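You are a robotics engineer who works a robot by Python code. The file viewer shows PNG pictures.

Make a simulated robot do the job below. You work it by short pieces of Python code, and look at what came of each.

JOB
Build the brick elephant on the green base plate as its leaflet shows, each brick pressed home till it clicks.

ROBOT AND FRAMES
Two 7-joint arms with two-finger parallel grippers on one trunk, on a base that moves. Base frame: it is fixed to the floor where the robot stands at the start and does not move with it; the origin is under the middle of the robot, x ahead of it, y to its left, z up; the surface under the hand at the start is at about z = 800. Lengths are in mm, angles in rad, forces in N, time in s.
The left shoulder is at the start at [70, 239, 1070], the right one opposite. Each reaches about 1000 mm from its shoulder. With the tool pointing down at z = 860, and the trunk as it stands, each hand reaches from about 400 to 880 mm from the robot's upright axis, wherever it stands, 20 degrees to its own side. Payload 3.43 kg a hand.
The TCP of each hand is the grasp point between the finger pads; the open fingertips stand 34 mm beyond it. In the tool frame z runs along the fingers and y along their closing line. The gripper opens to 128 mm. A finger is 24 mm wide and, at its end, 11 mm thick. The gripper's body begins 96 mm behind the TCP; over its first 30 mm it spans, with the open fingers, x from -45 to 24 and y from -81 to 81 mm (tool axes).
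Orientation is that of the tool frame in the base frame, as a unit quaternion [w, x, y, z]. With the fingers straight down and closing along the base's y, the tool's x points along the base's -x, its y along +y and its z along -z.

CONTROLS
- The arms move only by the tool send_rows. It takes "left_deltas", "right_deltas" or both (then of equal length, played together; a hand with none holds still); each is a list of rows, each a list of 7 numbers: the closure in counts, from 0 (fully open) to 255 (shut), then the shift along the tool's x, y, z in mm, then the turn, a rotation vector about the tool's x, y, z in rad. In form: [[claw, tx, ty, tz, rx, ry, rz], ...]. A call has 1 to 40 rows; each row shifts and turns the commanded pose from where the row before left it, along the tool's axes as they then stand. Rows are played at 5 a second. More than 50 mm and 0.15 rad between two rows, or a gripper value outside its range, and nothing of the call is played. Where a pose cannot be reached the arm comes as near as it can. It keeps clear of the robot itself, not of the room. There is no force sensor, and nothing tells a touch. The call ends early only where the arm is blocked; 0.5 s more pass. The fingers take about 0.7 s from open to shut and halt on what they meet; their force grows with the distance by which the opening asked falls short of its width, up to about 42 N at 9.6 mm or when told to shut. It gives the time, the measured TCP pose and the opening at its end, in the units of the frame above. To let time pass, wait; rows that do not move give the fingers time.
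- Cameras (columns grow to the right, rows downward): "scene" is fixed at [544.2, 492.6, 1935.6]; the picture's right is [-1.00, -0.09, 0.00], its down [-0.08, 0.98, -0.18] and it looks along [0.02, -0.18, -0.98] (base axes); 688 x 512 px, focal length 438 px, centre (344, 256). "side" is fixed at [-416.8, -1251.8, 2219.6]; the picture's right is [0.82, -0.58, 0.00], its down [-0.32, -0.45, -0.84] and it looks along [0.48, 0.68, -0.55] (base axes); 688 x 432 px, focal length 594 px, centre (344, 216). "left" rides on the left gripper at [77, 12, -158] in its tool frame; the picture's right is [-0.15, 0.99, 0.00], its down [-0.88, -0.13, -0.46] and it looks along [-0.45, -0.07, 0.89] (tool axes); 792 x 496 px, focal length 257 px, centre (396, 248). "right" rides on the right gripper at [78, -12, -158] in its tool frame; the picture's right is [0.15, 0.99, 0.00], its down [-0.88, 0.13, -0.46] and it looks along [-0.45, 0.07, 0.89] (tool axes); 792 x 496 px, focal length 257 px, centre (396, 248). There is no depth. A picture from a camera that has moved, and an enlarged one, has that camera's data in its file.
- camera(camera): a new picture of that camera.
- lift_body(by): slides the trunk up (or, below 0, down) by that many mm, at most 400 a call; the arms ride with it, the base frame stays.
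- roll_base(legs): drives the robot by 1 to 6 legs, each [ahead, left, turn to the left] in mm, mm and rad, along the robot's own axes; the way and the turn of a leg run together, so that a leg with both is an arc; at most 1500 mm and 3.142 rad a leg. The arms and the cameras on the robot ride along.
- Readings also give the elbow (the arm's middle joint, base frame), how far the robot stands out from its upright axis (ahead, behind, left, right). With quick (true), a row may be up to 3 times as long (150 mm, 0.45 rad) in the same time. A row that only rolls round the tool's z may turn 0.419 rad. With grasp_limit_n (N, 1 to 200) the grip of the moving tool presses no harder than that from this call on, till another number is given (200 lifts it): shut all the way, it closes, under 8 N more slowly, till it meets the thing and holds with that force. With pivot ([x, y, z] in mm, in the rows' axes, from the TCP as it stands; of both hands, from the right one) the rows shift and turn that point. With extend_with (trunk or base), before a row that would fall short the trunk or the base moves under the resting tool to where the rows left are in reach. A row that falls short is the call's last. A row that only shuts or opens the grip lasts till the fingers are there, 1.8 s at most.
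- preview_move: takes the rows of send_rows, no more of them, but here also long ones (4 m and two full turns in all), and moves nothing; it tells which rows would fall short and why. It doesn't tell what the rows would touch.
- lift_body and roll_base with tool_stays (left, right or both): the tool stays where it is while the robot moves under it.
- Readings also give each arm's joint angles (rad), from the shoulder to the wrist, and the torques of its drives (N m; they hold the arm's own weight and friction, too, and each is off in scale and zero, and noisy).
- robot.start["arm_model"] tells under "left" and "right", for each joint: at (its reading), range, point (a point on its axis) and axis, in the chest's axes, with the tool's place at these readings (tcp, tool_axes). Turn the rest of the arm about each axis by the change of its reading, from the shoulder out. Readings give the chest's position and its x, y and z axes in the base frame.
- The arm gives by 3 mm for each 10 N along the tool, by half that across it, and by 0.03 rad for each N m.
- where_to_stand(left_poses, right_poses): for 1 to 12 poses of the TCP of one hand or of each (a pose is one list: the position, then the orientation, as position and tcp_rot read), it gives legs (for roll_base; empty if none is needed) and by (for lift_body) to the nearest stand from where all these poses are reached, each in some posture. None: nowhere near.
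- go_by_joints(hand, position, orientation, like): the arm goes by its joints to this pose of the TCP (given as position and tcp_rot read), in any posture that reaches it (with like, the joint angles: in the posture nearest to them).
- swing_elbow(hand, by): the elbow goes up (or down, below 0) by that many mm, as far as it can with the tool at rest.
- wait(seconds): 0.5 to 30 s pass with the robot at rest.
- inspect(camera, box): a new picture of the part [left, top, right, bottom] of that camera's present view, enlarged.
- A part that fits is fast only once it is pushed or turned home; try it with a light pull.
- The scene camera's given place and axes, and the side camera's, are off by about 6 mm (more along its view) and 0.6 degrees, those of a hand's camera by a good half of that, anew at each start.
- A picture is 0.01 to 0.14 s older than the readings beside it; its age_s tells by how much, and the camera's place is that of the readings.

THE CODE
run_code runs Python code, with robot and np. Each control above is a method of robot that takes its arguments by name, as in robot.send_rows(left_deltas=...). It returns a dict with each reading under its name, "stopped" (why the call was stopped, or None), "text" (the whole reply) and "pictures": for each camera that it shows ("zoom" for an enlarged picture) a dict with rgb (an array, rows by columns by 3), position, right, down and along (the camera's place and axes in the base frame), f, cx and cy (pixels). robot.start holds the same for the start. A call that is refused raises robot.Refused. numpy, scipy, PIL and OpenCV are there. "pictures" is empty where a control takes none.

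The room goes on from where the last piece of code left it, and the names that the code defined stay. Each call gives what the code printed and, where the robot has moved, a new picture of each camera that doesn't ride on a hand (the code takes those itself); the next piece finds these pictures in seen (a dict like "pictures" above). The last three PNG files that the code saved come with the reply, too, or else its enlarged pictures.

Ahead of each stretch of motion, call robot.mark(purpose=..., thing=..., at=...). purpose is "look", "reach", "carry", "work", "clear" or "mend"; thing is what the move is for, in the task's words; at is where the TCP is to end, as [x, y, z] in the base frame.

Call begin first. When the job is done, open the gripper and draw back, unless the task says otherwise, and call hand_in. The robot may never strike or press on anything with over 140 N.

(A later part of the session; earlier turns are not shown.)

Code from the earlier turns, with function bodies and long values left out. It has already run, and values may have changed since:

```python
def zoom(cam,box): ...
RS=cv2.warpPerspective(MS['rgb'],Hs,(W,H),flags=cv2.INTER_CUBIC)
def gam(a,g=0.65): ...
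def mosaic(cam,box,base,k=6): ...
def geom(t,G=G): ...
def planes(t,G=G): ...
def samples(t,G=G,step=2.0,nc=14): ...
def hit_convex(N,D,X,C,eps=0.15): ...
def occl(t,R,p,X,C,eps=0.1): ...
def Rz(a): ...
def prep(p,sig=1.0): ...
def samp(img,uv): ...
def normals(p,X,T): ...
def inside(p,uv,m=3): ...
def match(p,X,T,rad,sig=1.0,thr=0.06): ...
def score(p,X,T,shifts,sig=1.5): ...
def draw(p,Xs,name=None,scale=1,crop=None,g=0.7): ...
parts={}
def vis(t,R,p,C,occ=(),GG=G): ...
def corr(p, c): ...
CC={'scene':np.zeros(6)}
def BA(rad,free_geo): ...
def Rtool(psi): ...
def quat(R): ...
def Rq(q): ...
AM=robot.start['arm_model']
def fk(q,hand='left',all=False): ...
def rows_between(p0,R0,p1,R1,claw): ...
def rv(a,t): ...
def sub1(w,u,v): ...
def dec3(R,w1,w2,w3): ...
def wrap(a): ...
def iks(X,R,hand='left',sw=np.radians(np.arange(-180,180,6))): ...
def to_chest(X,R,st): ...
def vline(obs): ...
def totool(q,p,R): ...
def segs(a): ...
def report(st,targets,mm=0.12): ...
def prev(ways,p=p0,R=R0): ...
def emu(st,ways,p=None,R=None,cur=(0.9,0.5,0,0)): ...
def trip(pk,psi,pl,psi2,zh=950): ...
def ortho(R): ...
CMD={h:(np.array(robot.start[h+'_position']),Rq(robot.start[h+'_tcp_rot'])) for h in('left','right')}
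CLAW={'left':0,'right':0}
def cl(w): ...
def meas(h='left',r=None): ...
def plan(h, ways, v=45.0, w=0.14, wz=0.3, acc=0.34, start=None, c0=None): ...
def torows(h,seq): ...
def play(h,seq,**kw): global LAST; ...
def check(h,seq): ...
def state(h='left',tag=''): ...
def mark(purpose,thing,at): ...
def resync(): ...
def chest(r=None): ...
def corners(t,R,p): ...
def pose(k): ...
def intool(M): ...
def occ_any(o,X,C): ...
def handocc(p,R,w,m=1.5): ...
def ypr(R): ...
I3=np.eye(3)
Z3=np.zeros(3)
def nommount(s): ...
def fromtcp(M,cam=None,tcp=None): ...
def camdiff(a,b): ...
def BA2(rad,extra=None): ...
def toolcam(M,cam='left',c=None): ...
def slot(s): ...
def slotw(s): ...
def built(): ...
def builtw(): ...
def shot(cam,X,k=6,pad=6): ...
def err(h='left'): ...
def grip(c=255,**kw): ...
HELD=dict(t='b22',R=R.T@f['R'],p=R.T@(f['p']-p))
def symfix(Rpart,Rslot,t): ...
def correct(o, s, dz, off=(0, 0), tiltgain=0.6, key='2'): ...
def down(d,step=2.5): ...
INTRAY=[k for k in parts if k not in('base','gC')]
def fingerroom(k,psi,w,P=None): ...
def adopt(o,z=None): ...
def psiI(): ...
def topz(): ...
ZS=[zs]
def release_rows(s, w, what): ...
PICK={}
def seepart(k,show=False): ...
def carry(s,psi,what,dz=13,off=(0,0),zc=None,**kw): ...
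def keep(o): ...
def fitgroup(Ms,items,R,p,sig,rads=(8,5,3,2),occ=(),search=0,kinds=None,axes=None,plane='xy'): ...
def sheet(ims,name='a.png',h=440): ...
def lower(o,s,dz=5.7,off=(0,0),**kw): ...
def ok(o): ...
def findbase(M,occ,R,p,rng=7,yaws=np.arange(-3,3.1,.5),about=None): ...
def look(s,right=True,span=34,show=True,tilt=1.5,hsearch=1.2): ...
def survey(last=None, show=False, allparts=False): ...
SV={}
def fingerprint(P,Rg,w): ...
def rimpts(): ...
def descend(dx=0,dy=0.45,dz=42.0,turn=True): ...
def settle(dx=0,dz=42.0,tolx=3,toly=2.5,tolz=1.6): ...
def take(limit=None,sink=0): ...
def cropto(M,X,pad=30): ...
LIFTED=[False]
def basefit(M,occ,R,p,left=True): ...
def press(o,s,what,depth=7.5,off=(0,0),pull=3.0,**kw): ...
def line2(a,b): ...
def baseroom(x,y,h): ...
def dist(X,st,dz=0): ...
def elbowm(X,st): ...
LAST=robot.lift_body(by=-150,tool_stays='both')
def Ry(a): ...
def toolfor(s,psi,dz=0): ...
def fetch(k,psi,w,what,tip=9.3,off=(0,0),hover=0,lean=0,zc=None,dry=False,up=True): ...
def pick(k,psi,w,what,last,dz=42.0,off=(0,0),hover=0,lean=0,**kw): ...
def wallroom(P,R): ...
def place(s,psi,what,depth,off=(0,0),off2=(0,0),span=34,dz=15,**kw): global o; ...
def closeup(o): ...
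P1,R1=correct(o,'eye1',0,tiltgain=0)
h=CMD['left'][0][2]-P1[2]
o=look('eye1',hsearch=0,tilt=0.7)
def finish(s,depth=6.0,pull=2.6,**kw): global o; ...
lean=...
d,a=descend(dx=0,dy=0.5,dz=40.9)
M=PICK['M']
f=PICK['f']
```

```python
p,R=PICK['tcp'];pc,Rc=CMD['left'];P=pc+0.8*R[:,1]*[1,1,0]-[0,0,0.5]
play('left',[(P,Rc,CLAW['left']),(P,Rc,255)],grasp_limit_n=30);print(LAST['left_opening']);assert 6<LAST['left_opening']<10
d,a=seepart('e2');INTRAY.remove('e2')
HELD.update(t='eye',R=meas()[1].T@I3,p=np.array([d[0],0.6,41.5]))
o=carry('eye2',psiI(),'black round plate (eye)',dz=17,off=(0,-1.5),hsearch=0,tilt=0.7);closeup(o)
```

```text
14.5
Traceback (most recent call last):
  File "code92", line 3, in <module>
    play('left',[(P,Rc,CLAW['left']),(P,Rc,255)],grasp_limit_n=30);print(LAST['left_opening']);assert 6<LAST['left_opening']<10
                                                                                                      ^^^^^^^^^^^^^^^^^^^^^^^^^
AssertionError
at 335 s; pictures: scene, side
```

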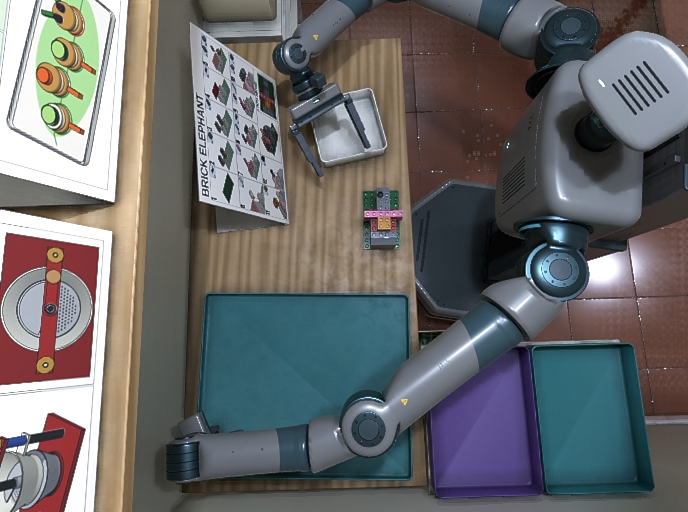

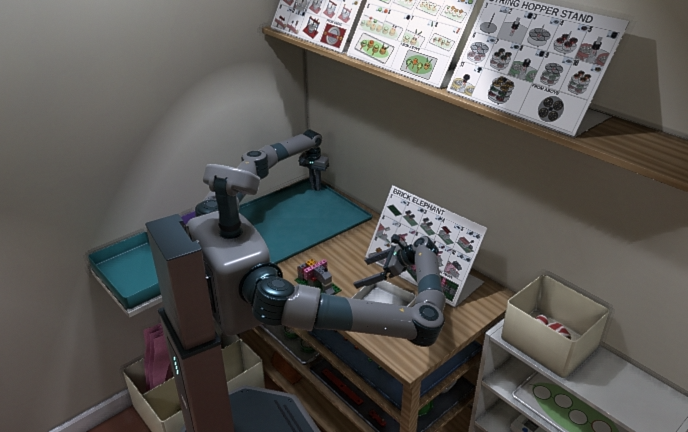

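```python
state();parts['e2']['p']=PICK['f']['p'].copy()
d,a=seepart('e2');M=PICK['M'];f=PICK['f'];p,R=PICK['tcp']
g=fitgroup([M],[('eye',I3,Z3)],I3,f['p'],[3,3,3,.2,.2,.01],occ=handocc(p,R,LAST['left_opening']),rads=(4,3,2));print(g['p'],R.T@(g['p']-p),g['sd'][:3],g['info'])
sheet([draw(M,[f['X'][0]],scale=2,crop=cropto(M,f['X'][0],110),g=.45)],h=460)
```

```text
t=334.5 tcp [834.2 745.8 844.3] err [ 2.04  0.33 -1.18] rot err mrad [ 3.28  3.95 -3.73] open 14.5 elbow [ 482.  643. 1098.]
e2 seen [839.53 749.71 804.11] [(66, 0.74)] in tool [-2.41  0.44 40.65] yaw off -30.76
[839.94 749.87 803.27] [-2.76  0.36 41.53] [0.95 0.47 1.93] [(66, 0.85)]
at 335 s; pictures: a.png
```

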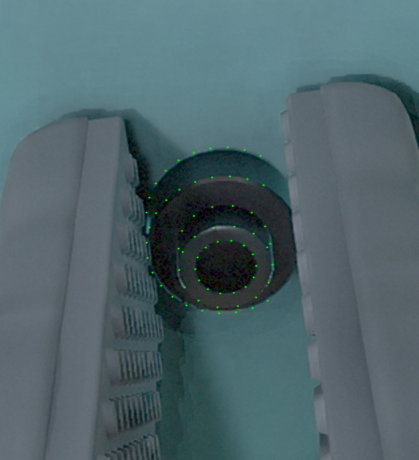

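```python
pc,Rc=CMD['left'];mark('mend','black round plate (eye)',pc+[0,0,1.5])
P=pc+[0,0,1.5]
play('left',[(pc,Rc,cl(19)),(P,Rc,cl(19))]);state()
d,a=seepart('e2')
assert 41.0<d[2]<43
play('left',[(P,Rc,255)],grasp_limit_n=30);print(LAST['left_opening']);state()
d,a=seepart('e2');M=PICK['M'];f=PICK['f']
sheet([draw(M,[f['X'][0]],scale=2,crop=cropto(M,f['X'][0],110),g=.45)],h=460)
```

```text
t=335.6 tcp [833.5 745.8 846.1] err [ 1.34  0.33 -0.88] rot err mrad [ 1.03 -2.89 -4.01] open 18.6 elbow [ 480.  644. 1096.]
e2 seen [839.26 750.29 803.98] [(75, 0.77)] in tool [-2.68  0.94 42.66] yaw off -30.77
8.3
 t=336.4 tcp [833.7 744.7 845.6] err [ 1.54 -0.77 -1.38] rot err mrad [ 0.4  -0.99 -2.06] open 8.3 elbow [ 483.  642. 1100.]
e2 seen [839.43 748.79 804.18] [(32, 0.72)] in tool [-2.6   0.58 41.93] yaw off -30.88
at 336 s; pictures: scene, side, a.png
```

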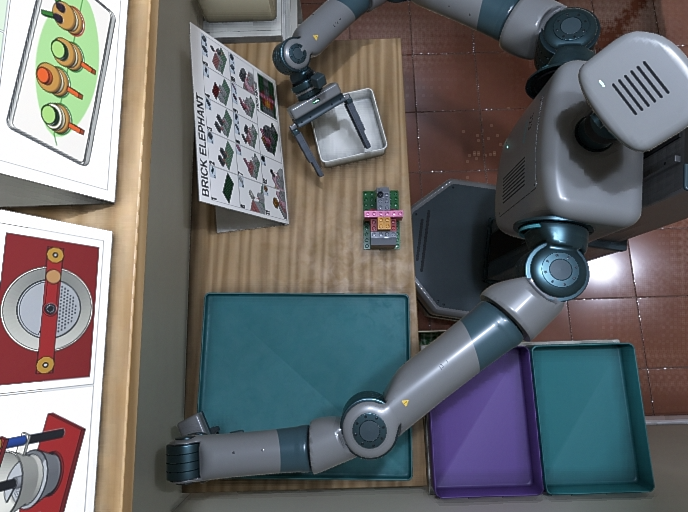

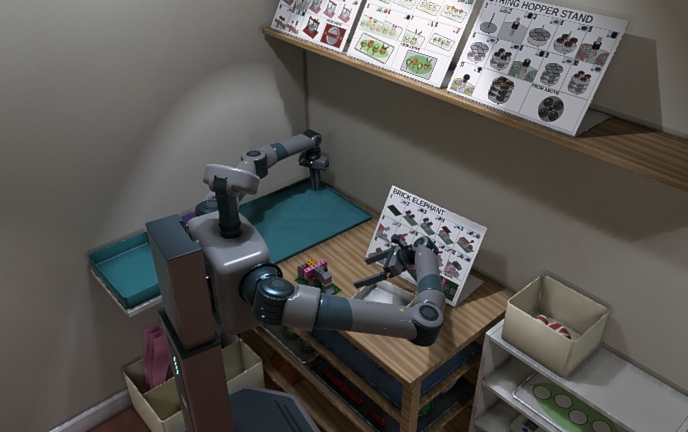

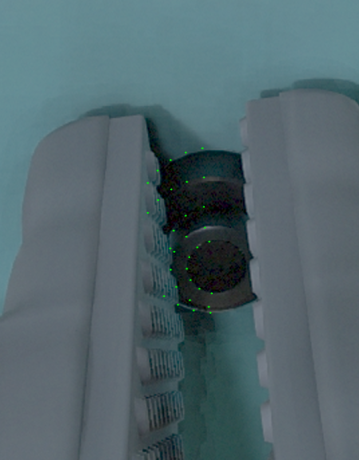

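```python
INTRAY.remove('e2')
HELD.update(t='eye',R=meas()[1].T@I3,p=np.array([-2.55,0.6,41.8]))
o=carry('eye2',psiI(),'black round plate (eye)',dz=17,off=(0,-1.5),hsearch=0,tilt=0.7);closeup(o)
```

```text
hover t=342.1 tcp [463.1 141.1 944.1] err [ 1.51  1.88 -2.04] rot err mrad [ 1.57  0.67 -2.77] open 8.3 elbow [ 583.  442. 1191.]
 L: off [-1.5   0.76 13.3 ] ang [-1.21  0.12 -0.03] [(33, 0.55)] [(1312, 0.71)] base [473.65 181.26 799.9 ] -84.84
 L+R: off [-1.43  0.97 12.94] ang [-1.21  0.16  0.01] [(33, 0.55), (12, 1.0)] [(1960, 0.85)] in tool [-2.8   0.48 42.17] baseR z 799.5
at 342 s; pictures: scene, side, a.png
```

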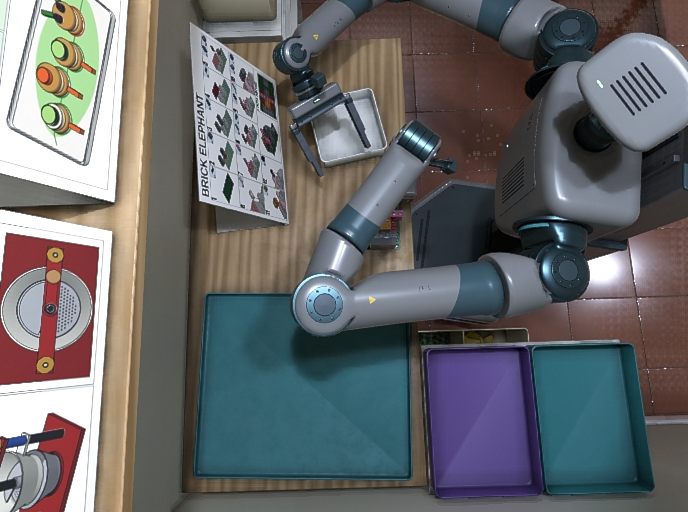

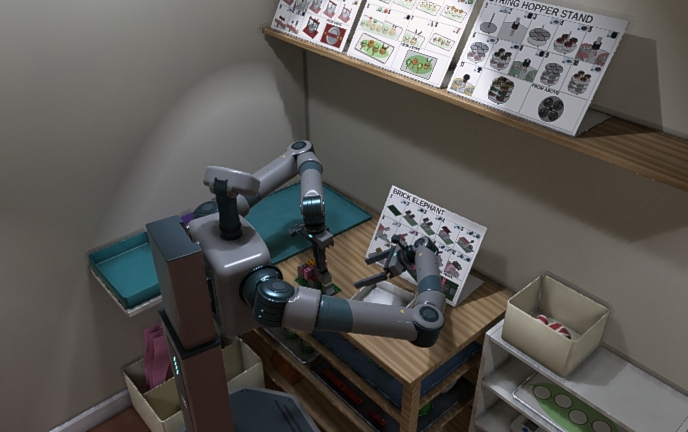

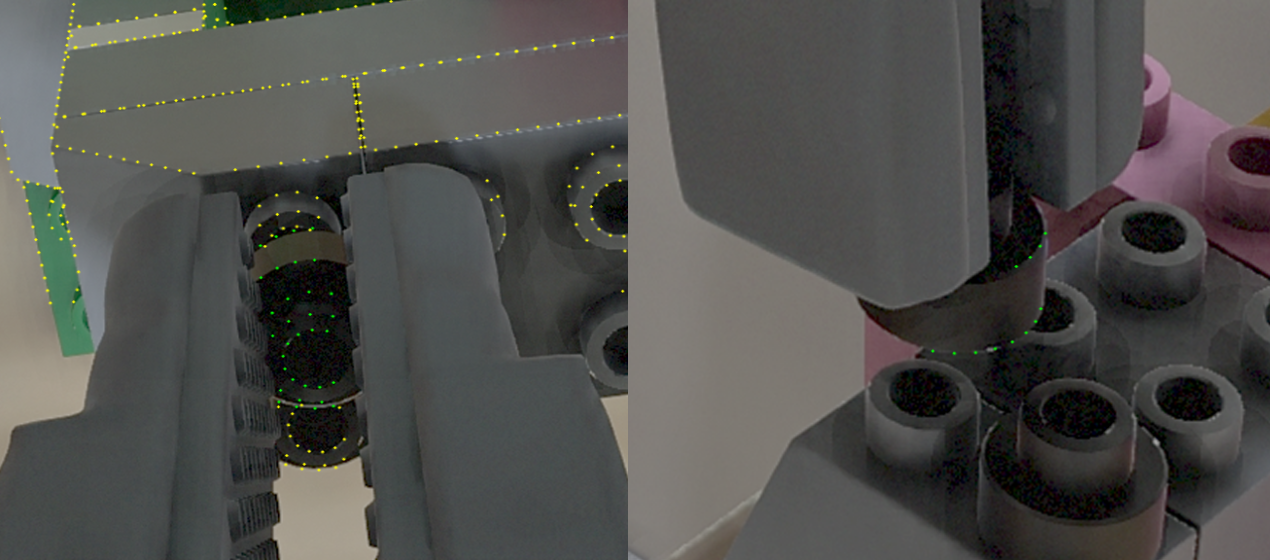

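```python
o=lower(o,'eye2',dz=7.6,off=(-0.2,-0.3),hsearch=0,tilt=0.7)
assert np.abs(o['d'][:2]).max()<1.6
P1,R1=correct(o,'eye2',0,off=(0,-0.15),tiltgain=0);h=CMD['left'][0][2]-P1[2]
mark('work','black round plate (eye)',P1)
play('left',[(P1+[0,0,z],R1,255) for z in(h-0.3,6,4.6,3.4,2.6)]);state()
o=look('eye2',hsearch=0,tilt=0.7);keep(o);closeup(o)
```

```text
L: off [-0.21 -0.35  7.68] ang [-1.37  0.16  0.02] [(34, 0.5)] [(1225, 0.78)] base [472.47 181.32 798.45] -84.68
 L+R: off [-0.25 -0.48  7.92] ang [-1.37  0.19  0.09] [(34, 0.5), (12, 0.92)] [(1884, 0.85)] in tool [-2.7   0.54 41.92] baseR z 799.5
 t=344.3 tcp [460.5 138.6 935.1] err [-0.28  0.88 -0.38] rot err mrad [ 3.21  0.68 -2.77] open 8.3 elbow [ 586.  437. 1180.]
 L: off [-0.04  0.01  3.44] ang [-1.21  0.16  0.1 ] [(33, 0.55)] [(1253, 0.78)] base [471.78 180.34 800.64] -84.84
 L+R: off [-0.02 -0.01  3.48] ang [-1.2   0.17  0.12] [(33, 0.55), (8, 1.0)] [(1879, 0.85)] in tool [-2.68  0.54 41.89] baseR z 799.5
at 344 s; pictures: scene, side, a.png
```

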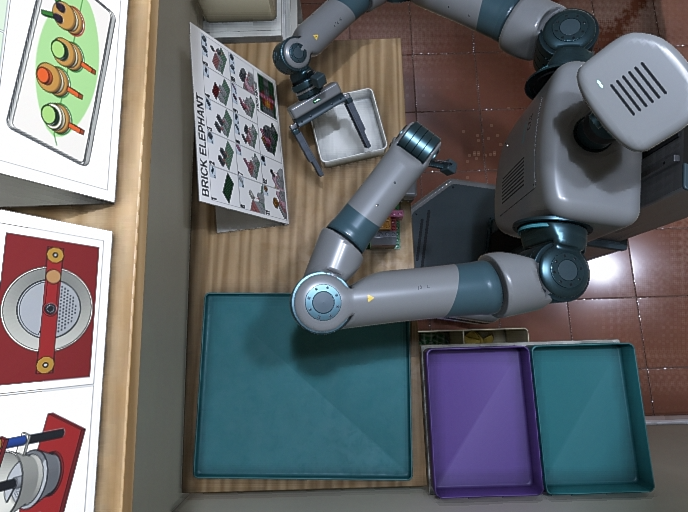

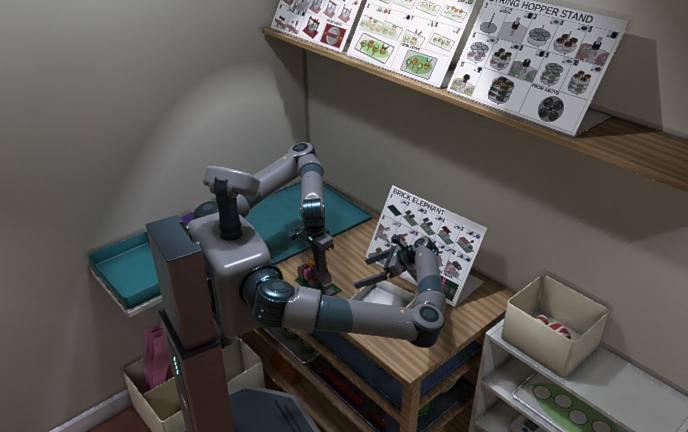

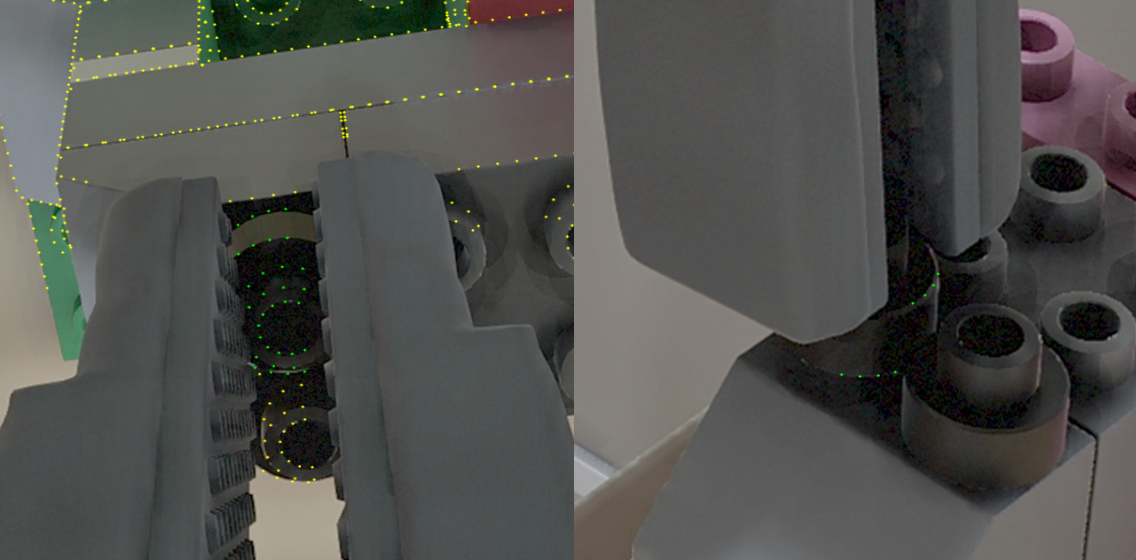

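```python
finish('eye2',hsearch=0,tilt=0.7);closeup(o)
```

```text
pressed t=345.3 tcp [461.5 138.6 930.2] err [0.72 0.88 3.32] rot err mrad [ 1.43  0.6  -6.87] open 8.3 elbow [ 584.  439. 1178.]
over seat -2.7
 L: off [-0.06  0.02  0.04] ang [-1.2   0.08  0.28] [(33, 0.61)] [(1218, 0.77)] base [472.65 180.21 799.12] -85.09
 L+R: off [-0.1   0.05 -0.01] ang [-1.2   0.1   0.27] [(33, 0.64), (8, 0.75)] [(1809, 0.85)] in tool [-2.7   0.62 41.98] baseR z 799.3
pull t=346.3 tcp [461.4 139.8 931.7] err [ 0.62  2.08 -3.78] rot err mrad [ 3.23  2.68 -4.77] open 8.3 elbow [ 584.  441. 1181.]
rise 1.5
 L: off [-0.09  0.02  0.12] ang [-1.22  0.91  0.07] [(33, 0.67)] [(1213, 0.78)] base [472.54 180.34 800.05] -84.94
 L+R: off [-0.12  0.04  0.09] ang [-1.22  0.92  0.04] [(33, 0.73), (8, 0.75)] [(1787, 0.86)] in tool [-2.68  0.61 41.94] baseR z 800.7
[-84.94  -0.72  -0.15] True
at 346 s; pictures: scene, side, a.png
```

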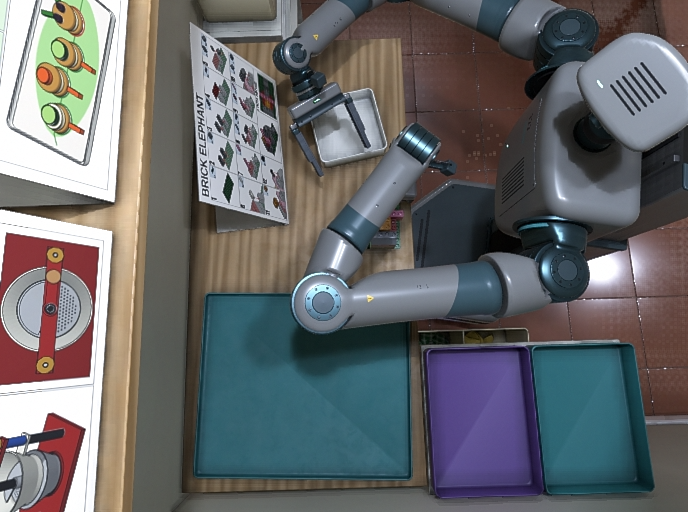

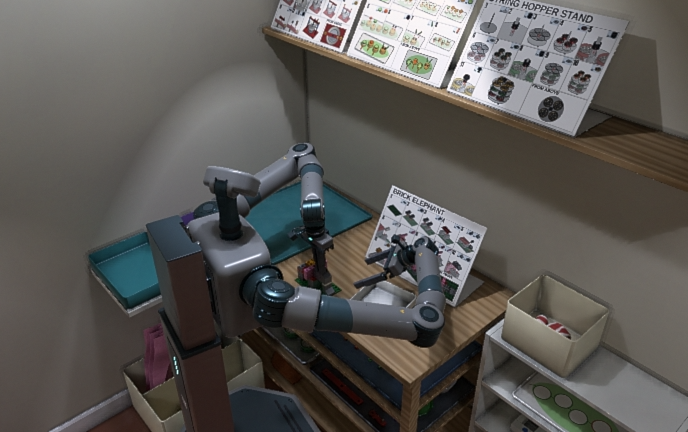

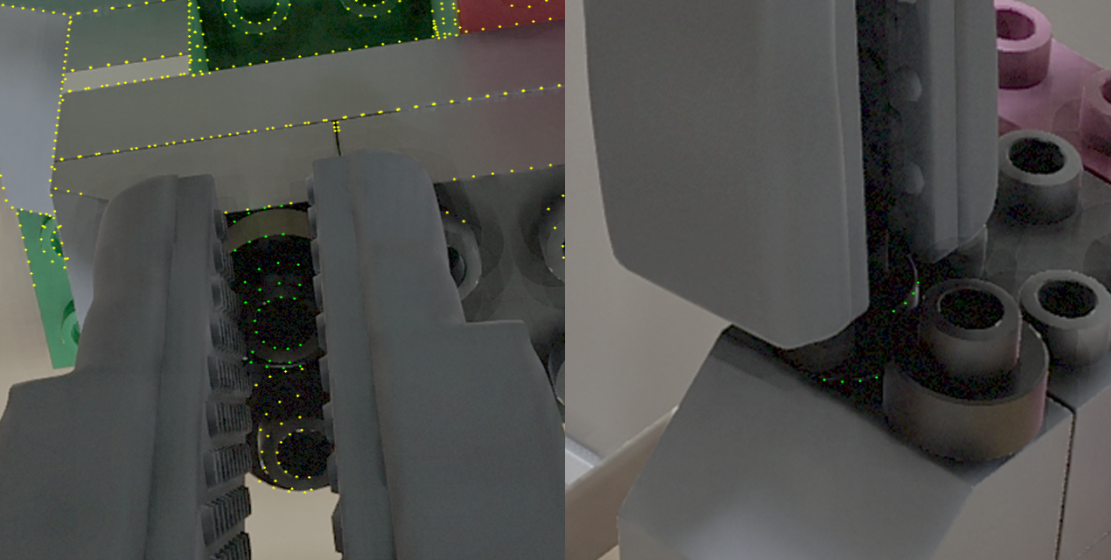

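```python
adopt(o);release_rows('eye2',20,'brick elephant')
pc,Rc=CMD['left'];Pe=np.array([610.,430,1010]);mark('clear','brick elephant',Pe)
seq=plan('left',[(pc+[0,0,55],Rc,cl(24),30),(Pe,Rtool(0.0),0)]);c=check('left',seq);assert c.startswith('every'),c
play('left',seq);state()
survey(allparts=True)
Zt=corr(mosaic('scene',[345,175,420,262],dict(seen['scene']) if False else dict(robot.camera(camera='scene')['pictures']['scene'])),CC['scene'])
top=np.ascontiguousarray(np.rot90(gam(Zt['rgb'],.7),-1))
sheet([gam(SV['M']['rgb'],.6),top,gam(RS[1110:1450,1470:2030],.65)],h=560)
```

```text
t=350.7 tcp [ 610.7  430.3 1007.6] err [ 0.7  0.3 -2.4] rot err mrad [ 4.  2. -2.] open 127.8 elbow [ 419.  696. 1159.]
 survey: base [474.52 181.33 799.78] [-85.07  -0.08   0.07] [(2920, 0.86)] moved [1.97 0.99] -0.13
    leg1 dz 0.27 tilt [-0.16 -0.02] [(48, 0.92)]
    leg2 dz 0.00 tilt [0. 0.] [(0, 0)]
    leg3 dz 0.22 tilt [-0.21  0.29] [(89, 0.96)]
    leg4 dz -0.06 tilt [0.14 0.19] [(14, 1.0)]
    hip dz 0.33 tilt [-0.02 -0.02] [(33, 0.85)]
    shoulder dz 0.36 tilt [-0.2   0.04] [(66, 0.94)]
    belly dz 0.05 tilt [0.27 0.01] [(104, 0.87)]
    trunk1 dz 0.15 tilt [ 0.16 -0.15] [(105, 0.86)]
    trunk2 dz 0.31 tilt [0.17 0.14] [(73, 0.95)]
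    tusk dz 0.16 tilt [-0.1   0.23] [(55, 0.93)]
    ear1 dz 0.08 tilt [0.24 0.27] [(62, 0.84)]
    ear2 dz -0.24 tilt [ 0.1  -0.07] [(12, 0.92)]
    rump dz 0.25 tilt [0.24 0.24] [(87, 0.91)]
    head dz 0.18 tilt [ 0.06 -0.48] [(121, 0.96)]
    back dz 0.09 tilt [0.03 0.05] [(30, 0.83)]
    ears dz 0.11 tilt [-0.15 -0.03] [(350, 0.94)]
    skull dz -0.06 tilt [0.03 0.08] [(201, 0.95)]
    brow dz 0.08 tilt [0.06 0.29] [(109, 0.87)]
    seat dz 0.02 tilt [0.27 0.  ] [(199, 0.97)]
    eye1 dz -0.12 tilt [ 0.06 -0.06] [(72, 0.83)]
    eye2 dz -0.13 tilt [0.04 0.04] [(67, 0.84)]
at 351 s; pictures: scene, side
```

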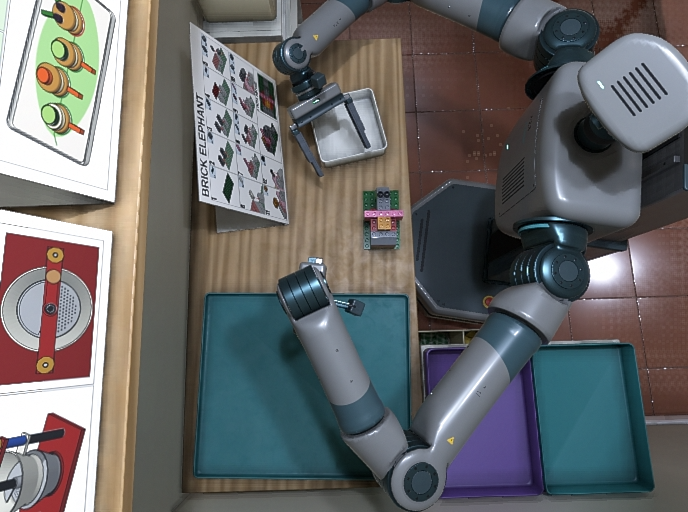

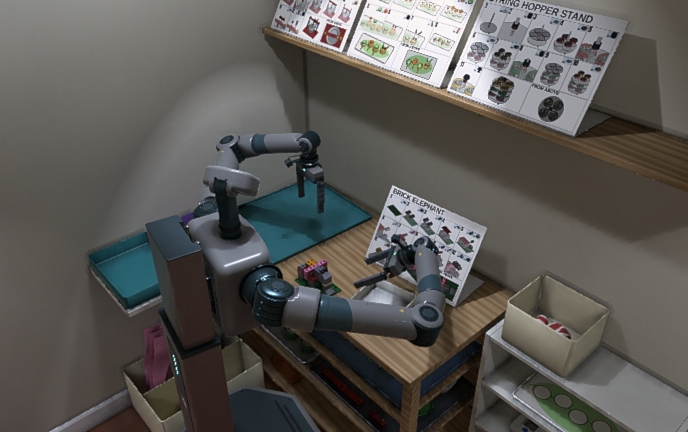

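View /workdir/runs/start0/a.png

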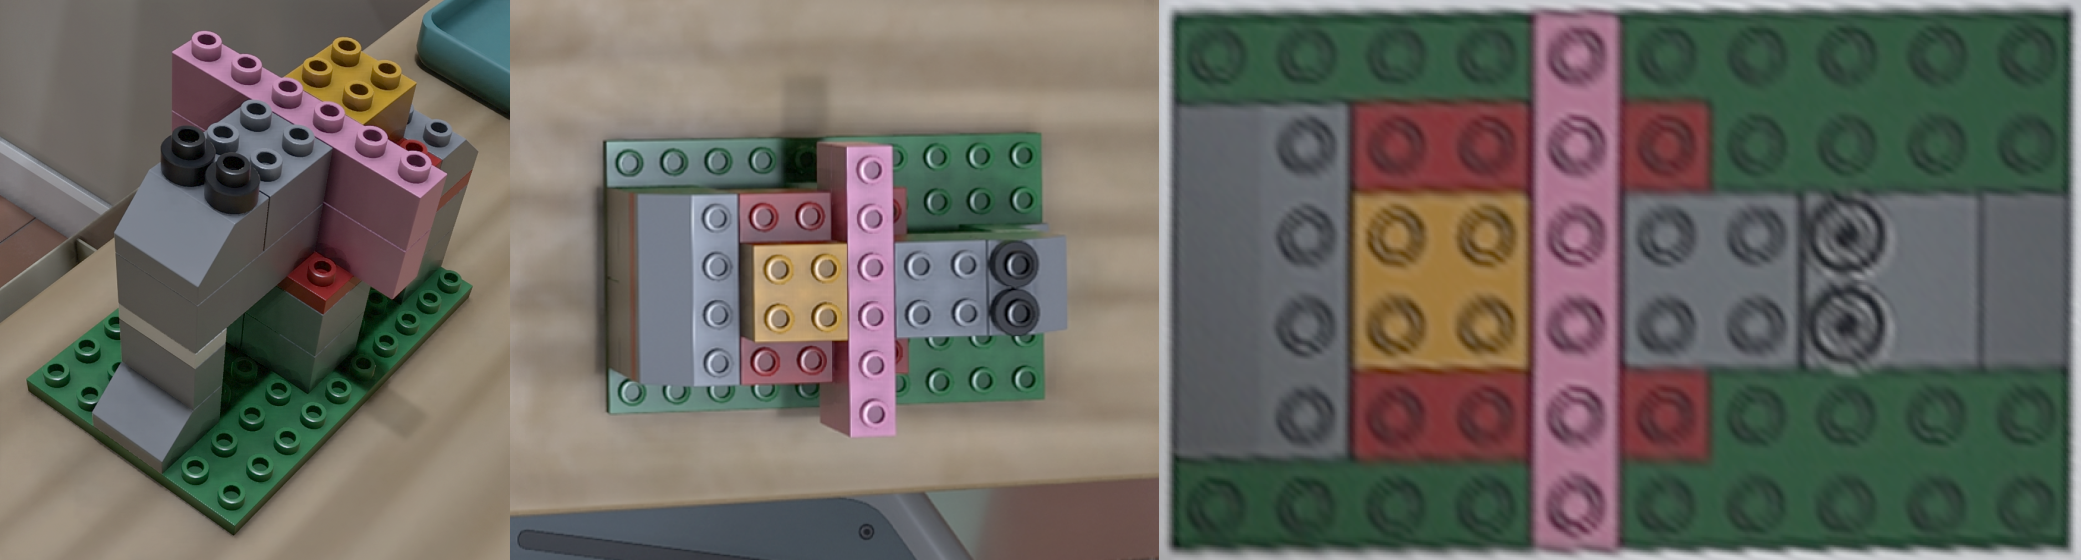

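```python
X=np.vstack([corners(*w) for w in builtw()])
A=shot('left',X);B=zoom('side',[285,250,350,300])
sheet([gam(A['rgb'],.55),gam(B['rgb'],.6),gam(RS[1050:1465,880:1420],.65)],'b.png',h=460)
```

```text
at 351 s; pictures: none, as the robot has not moved
```

View /workdir/runs/start0/b.png

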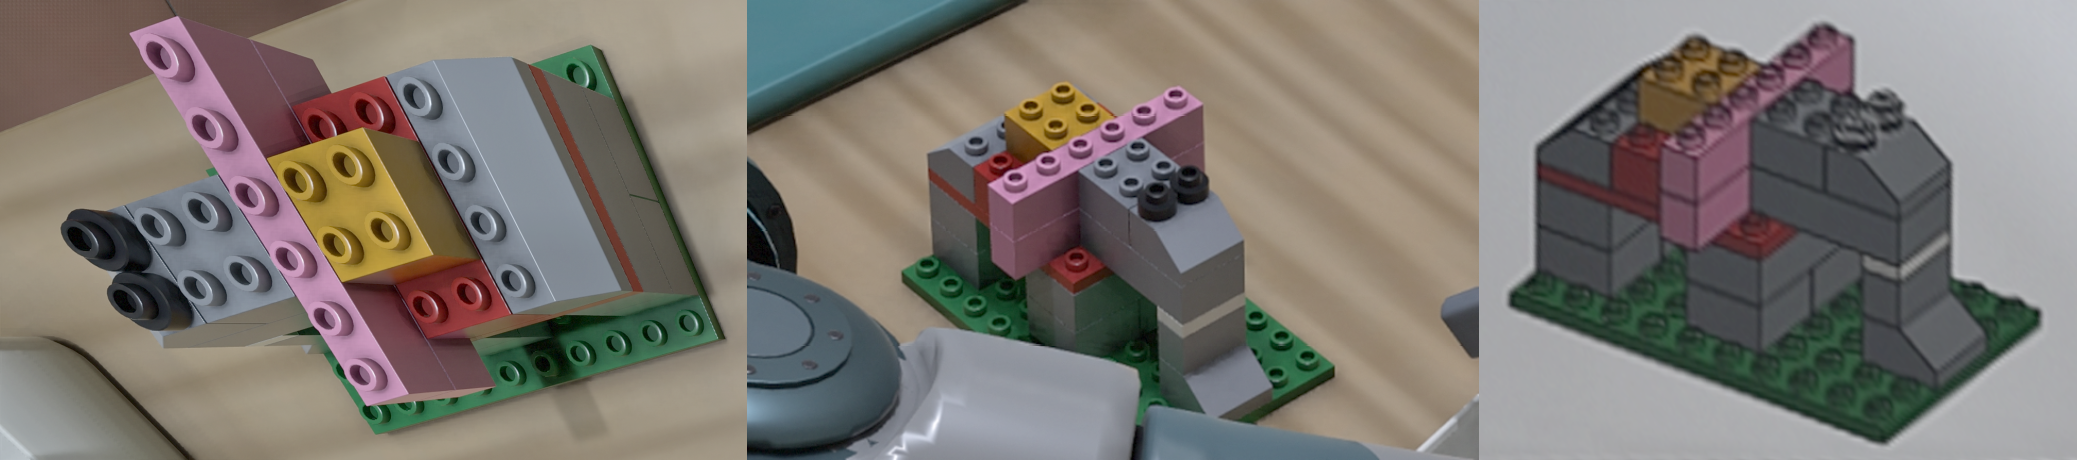

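```python
pr,Rr=CMD['right'];Pe=pr+[0,-30,100]
seq=plan('right',[(Pe,Rr)]);c=check('right',seq);assert c.startswith('every'),c
mark('clear','brick elephant',Pe);play('right',seq);state('right')
z=zoom('side',[285,250,350,300]);sheet([gam(z['rgb'],.6)],h=400)
```

```text
t=352.3 tcp [ 596.3    5.9 1006.1] err [-0.49 -3.05  0.62] rot err mrad [-2.46 -2.44  4.79] open 127.9 elbow [ 478. -387. 1078.]
at 352 s; pictures: scene, side, a.png
```

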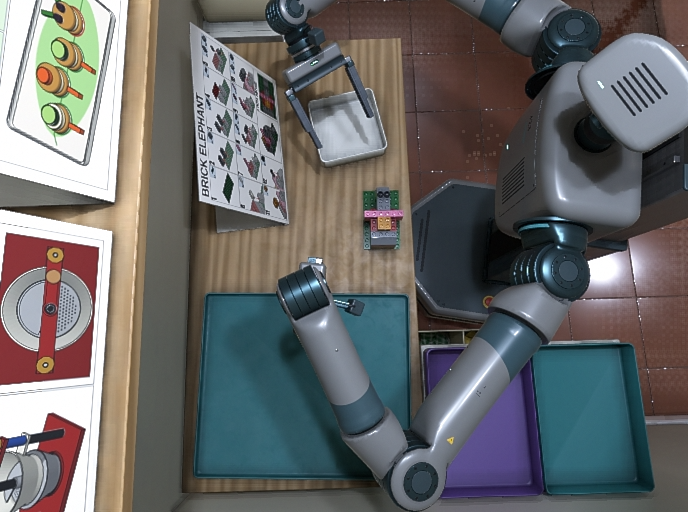

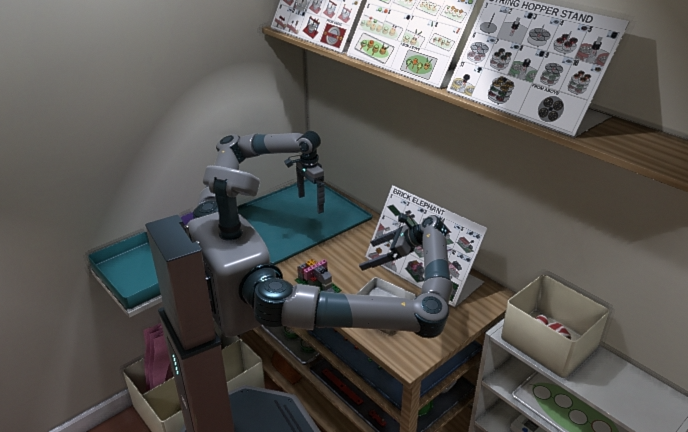

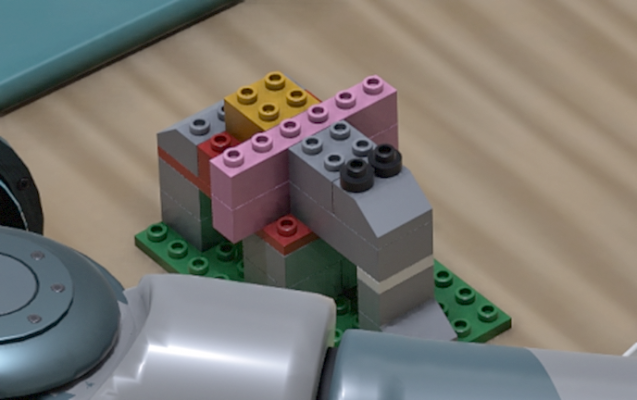

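Request:
hand_in()

```text
Handed in.
```

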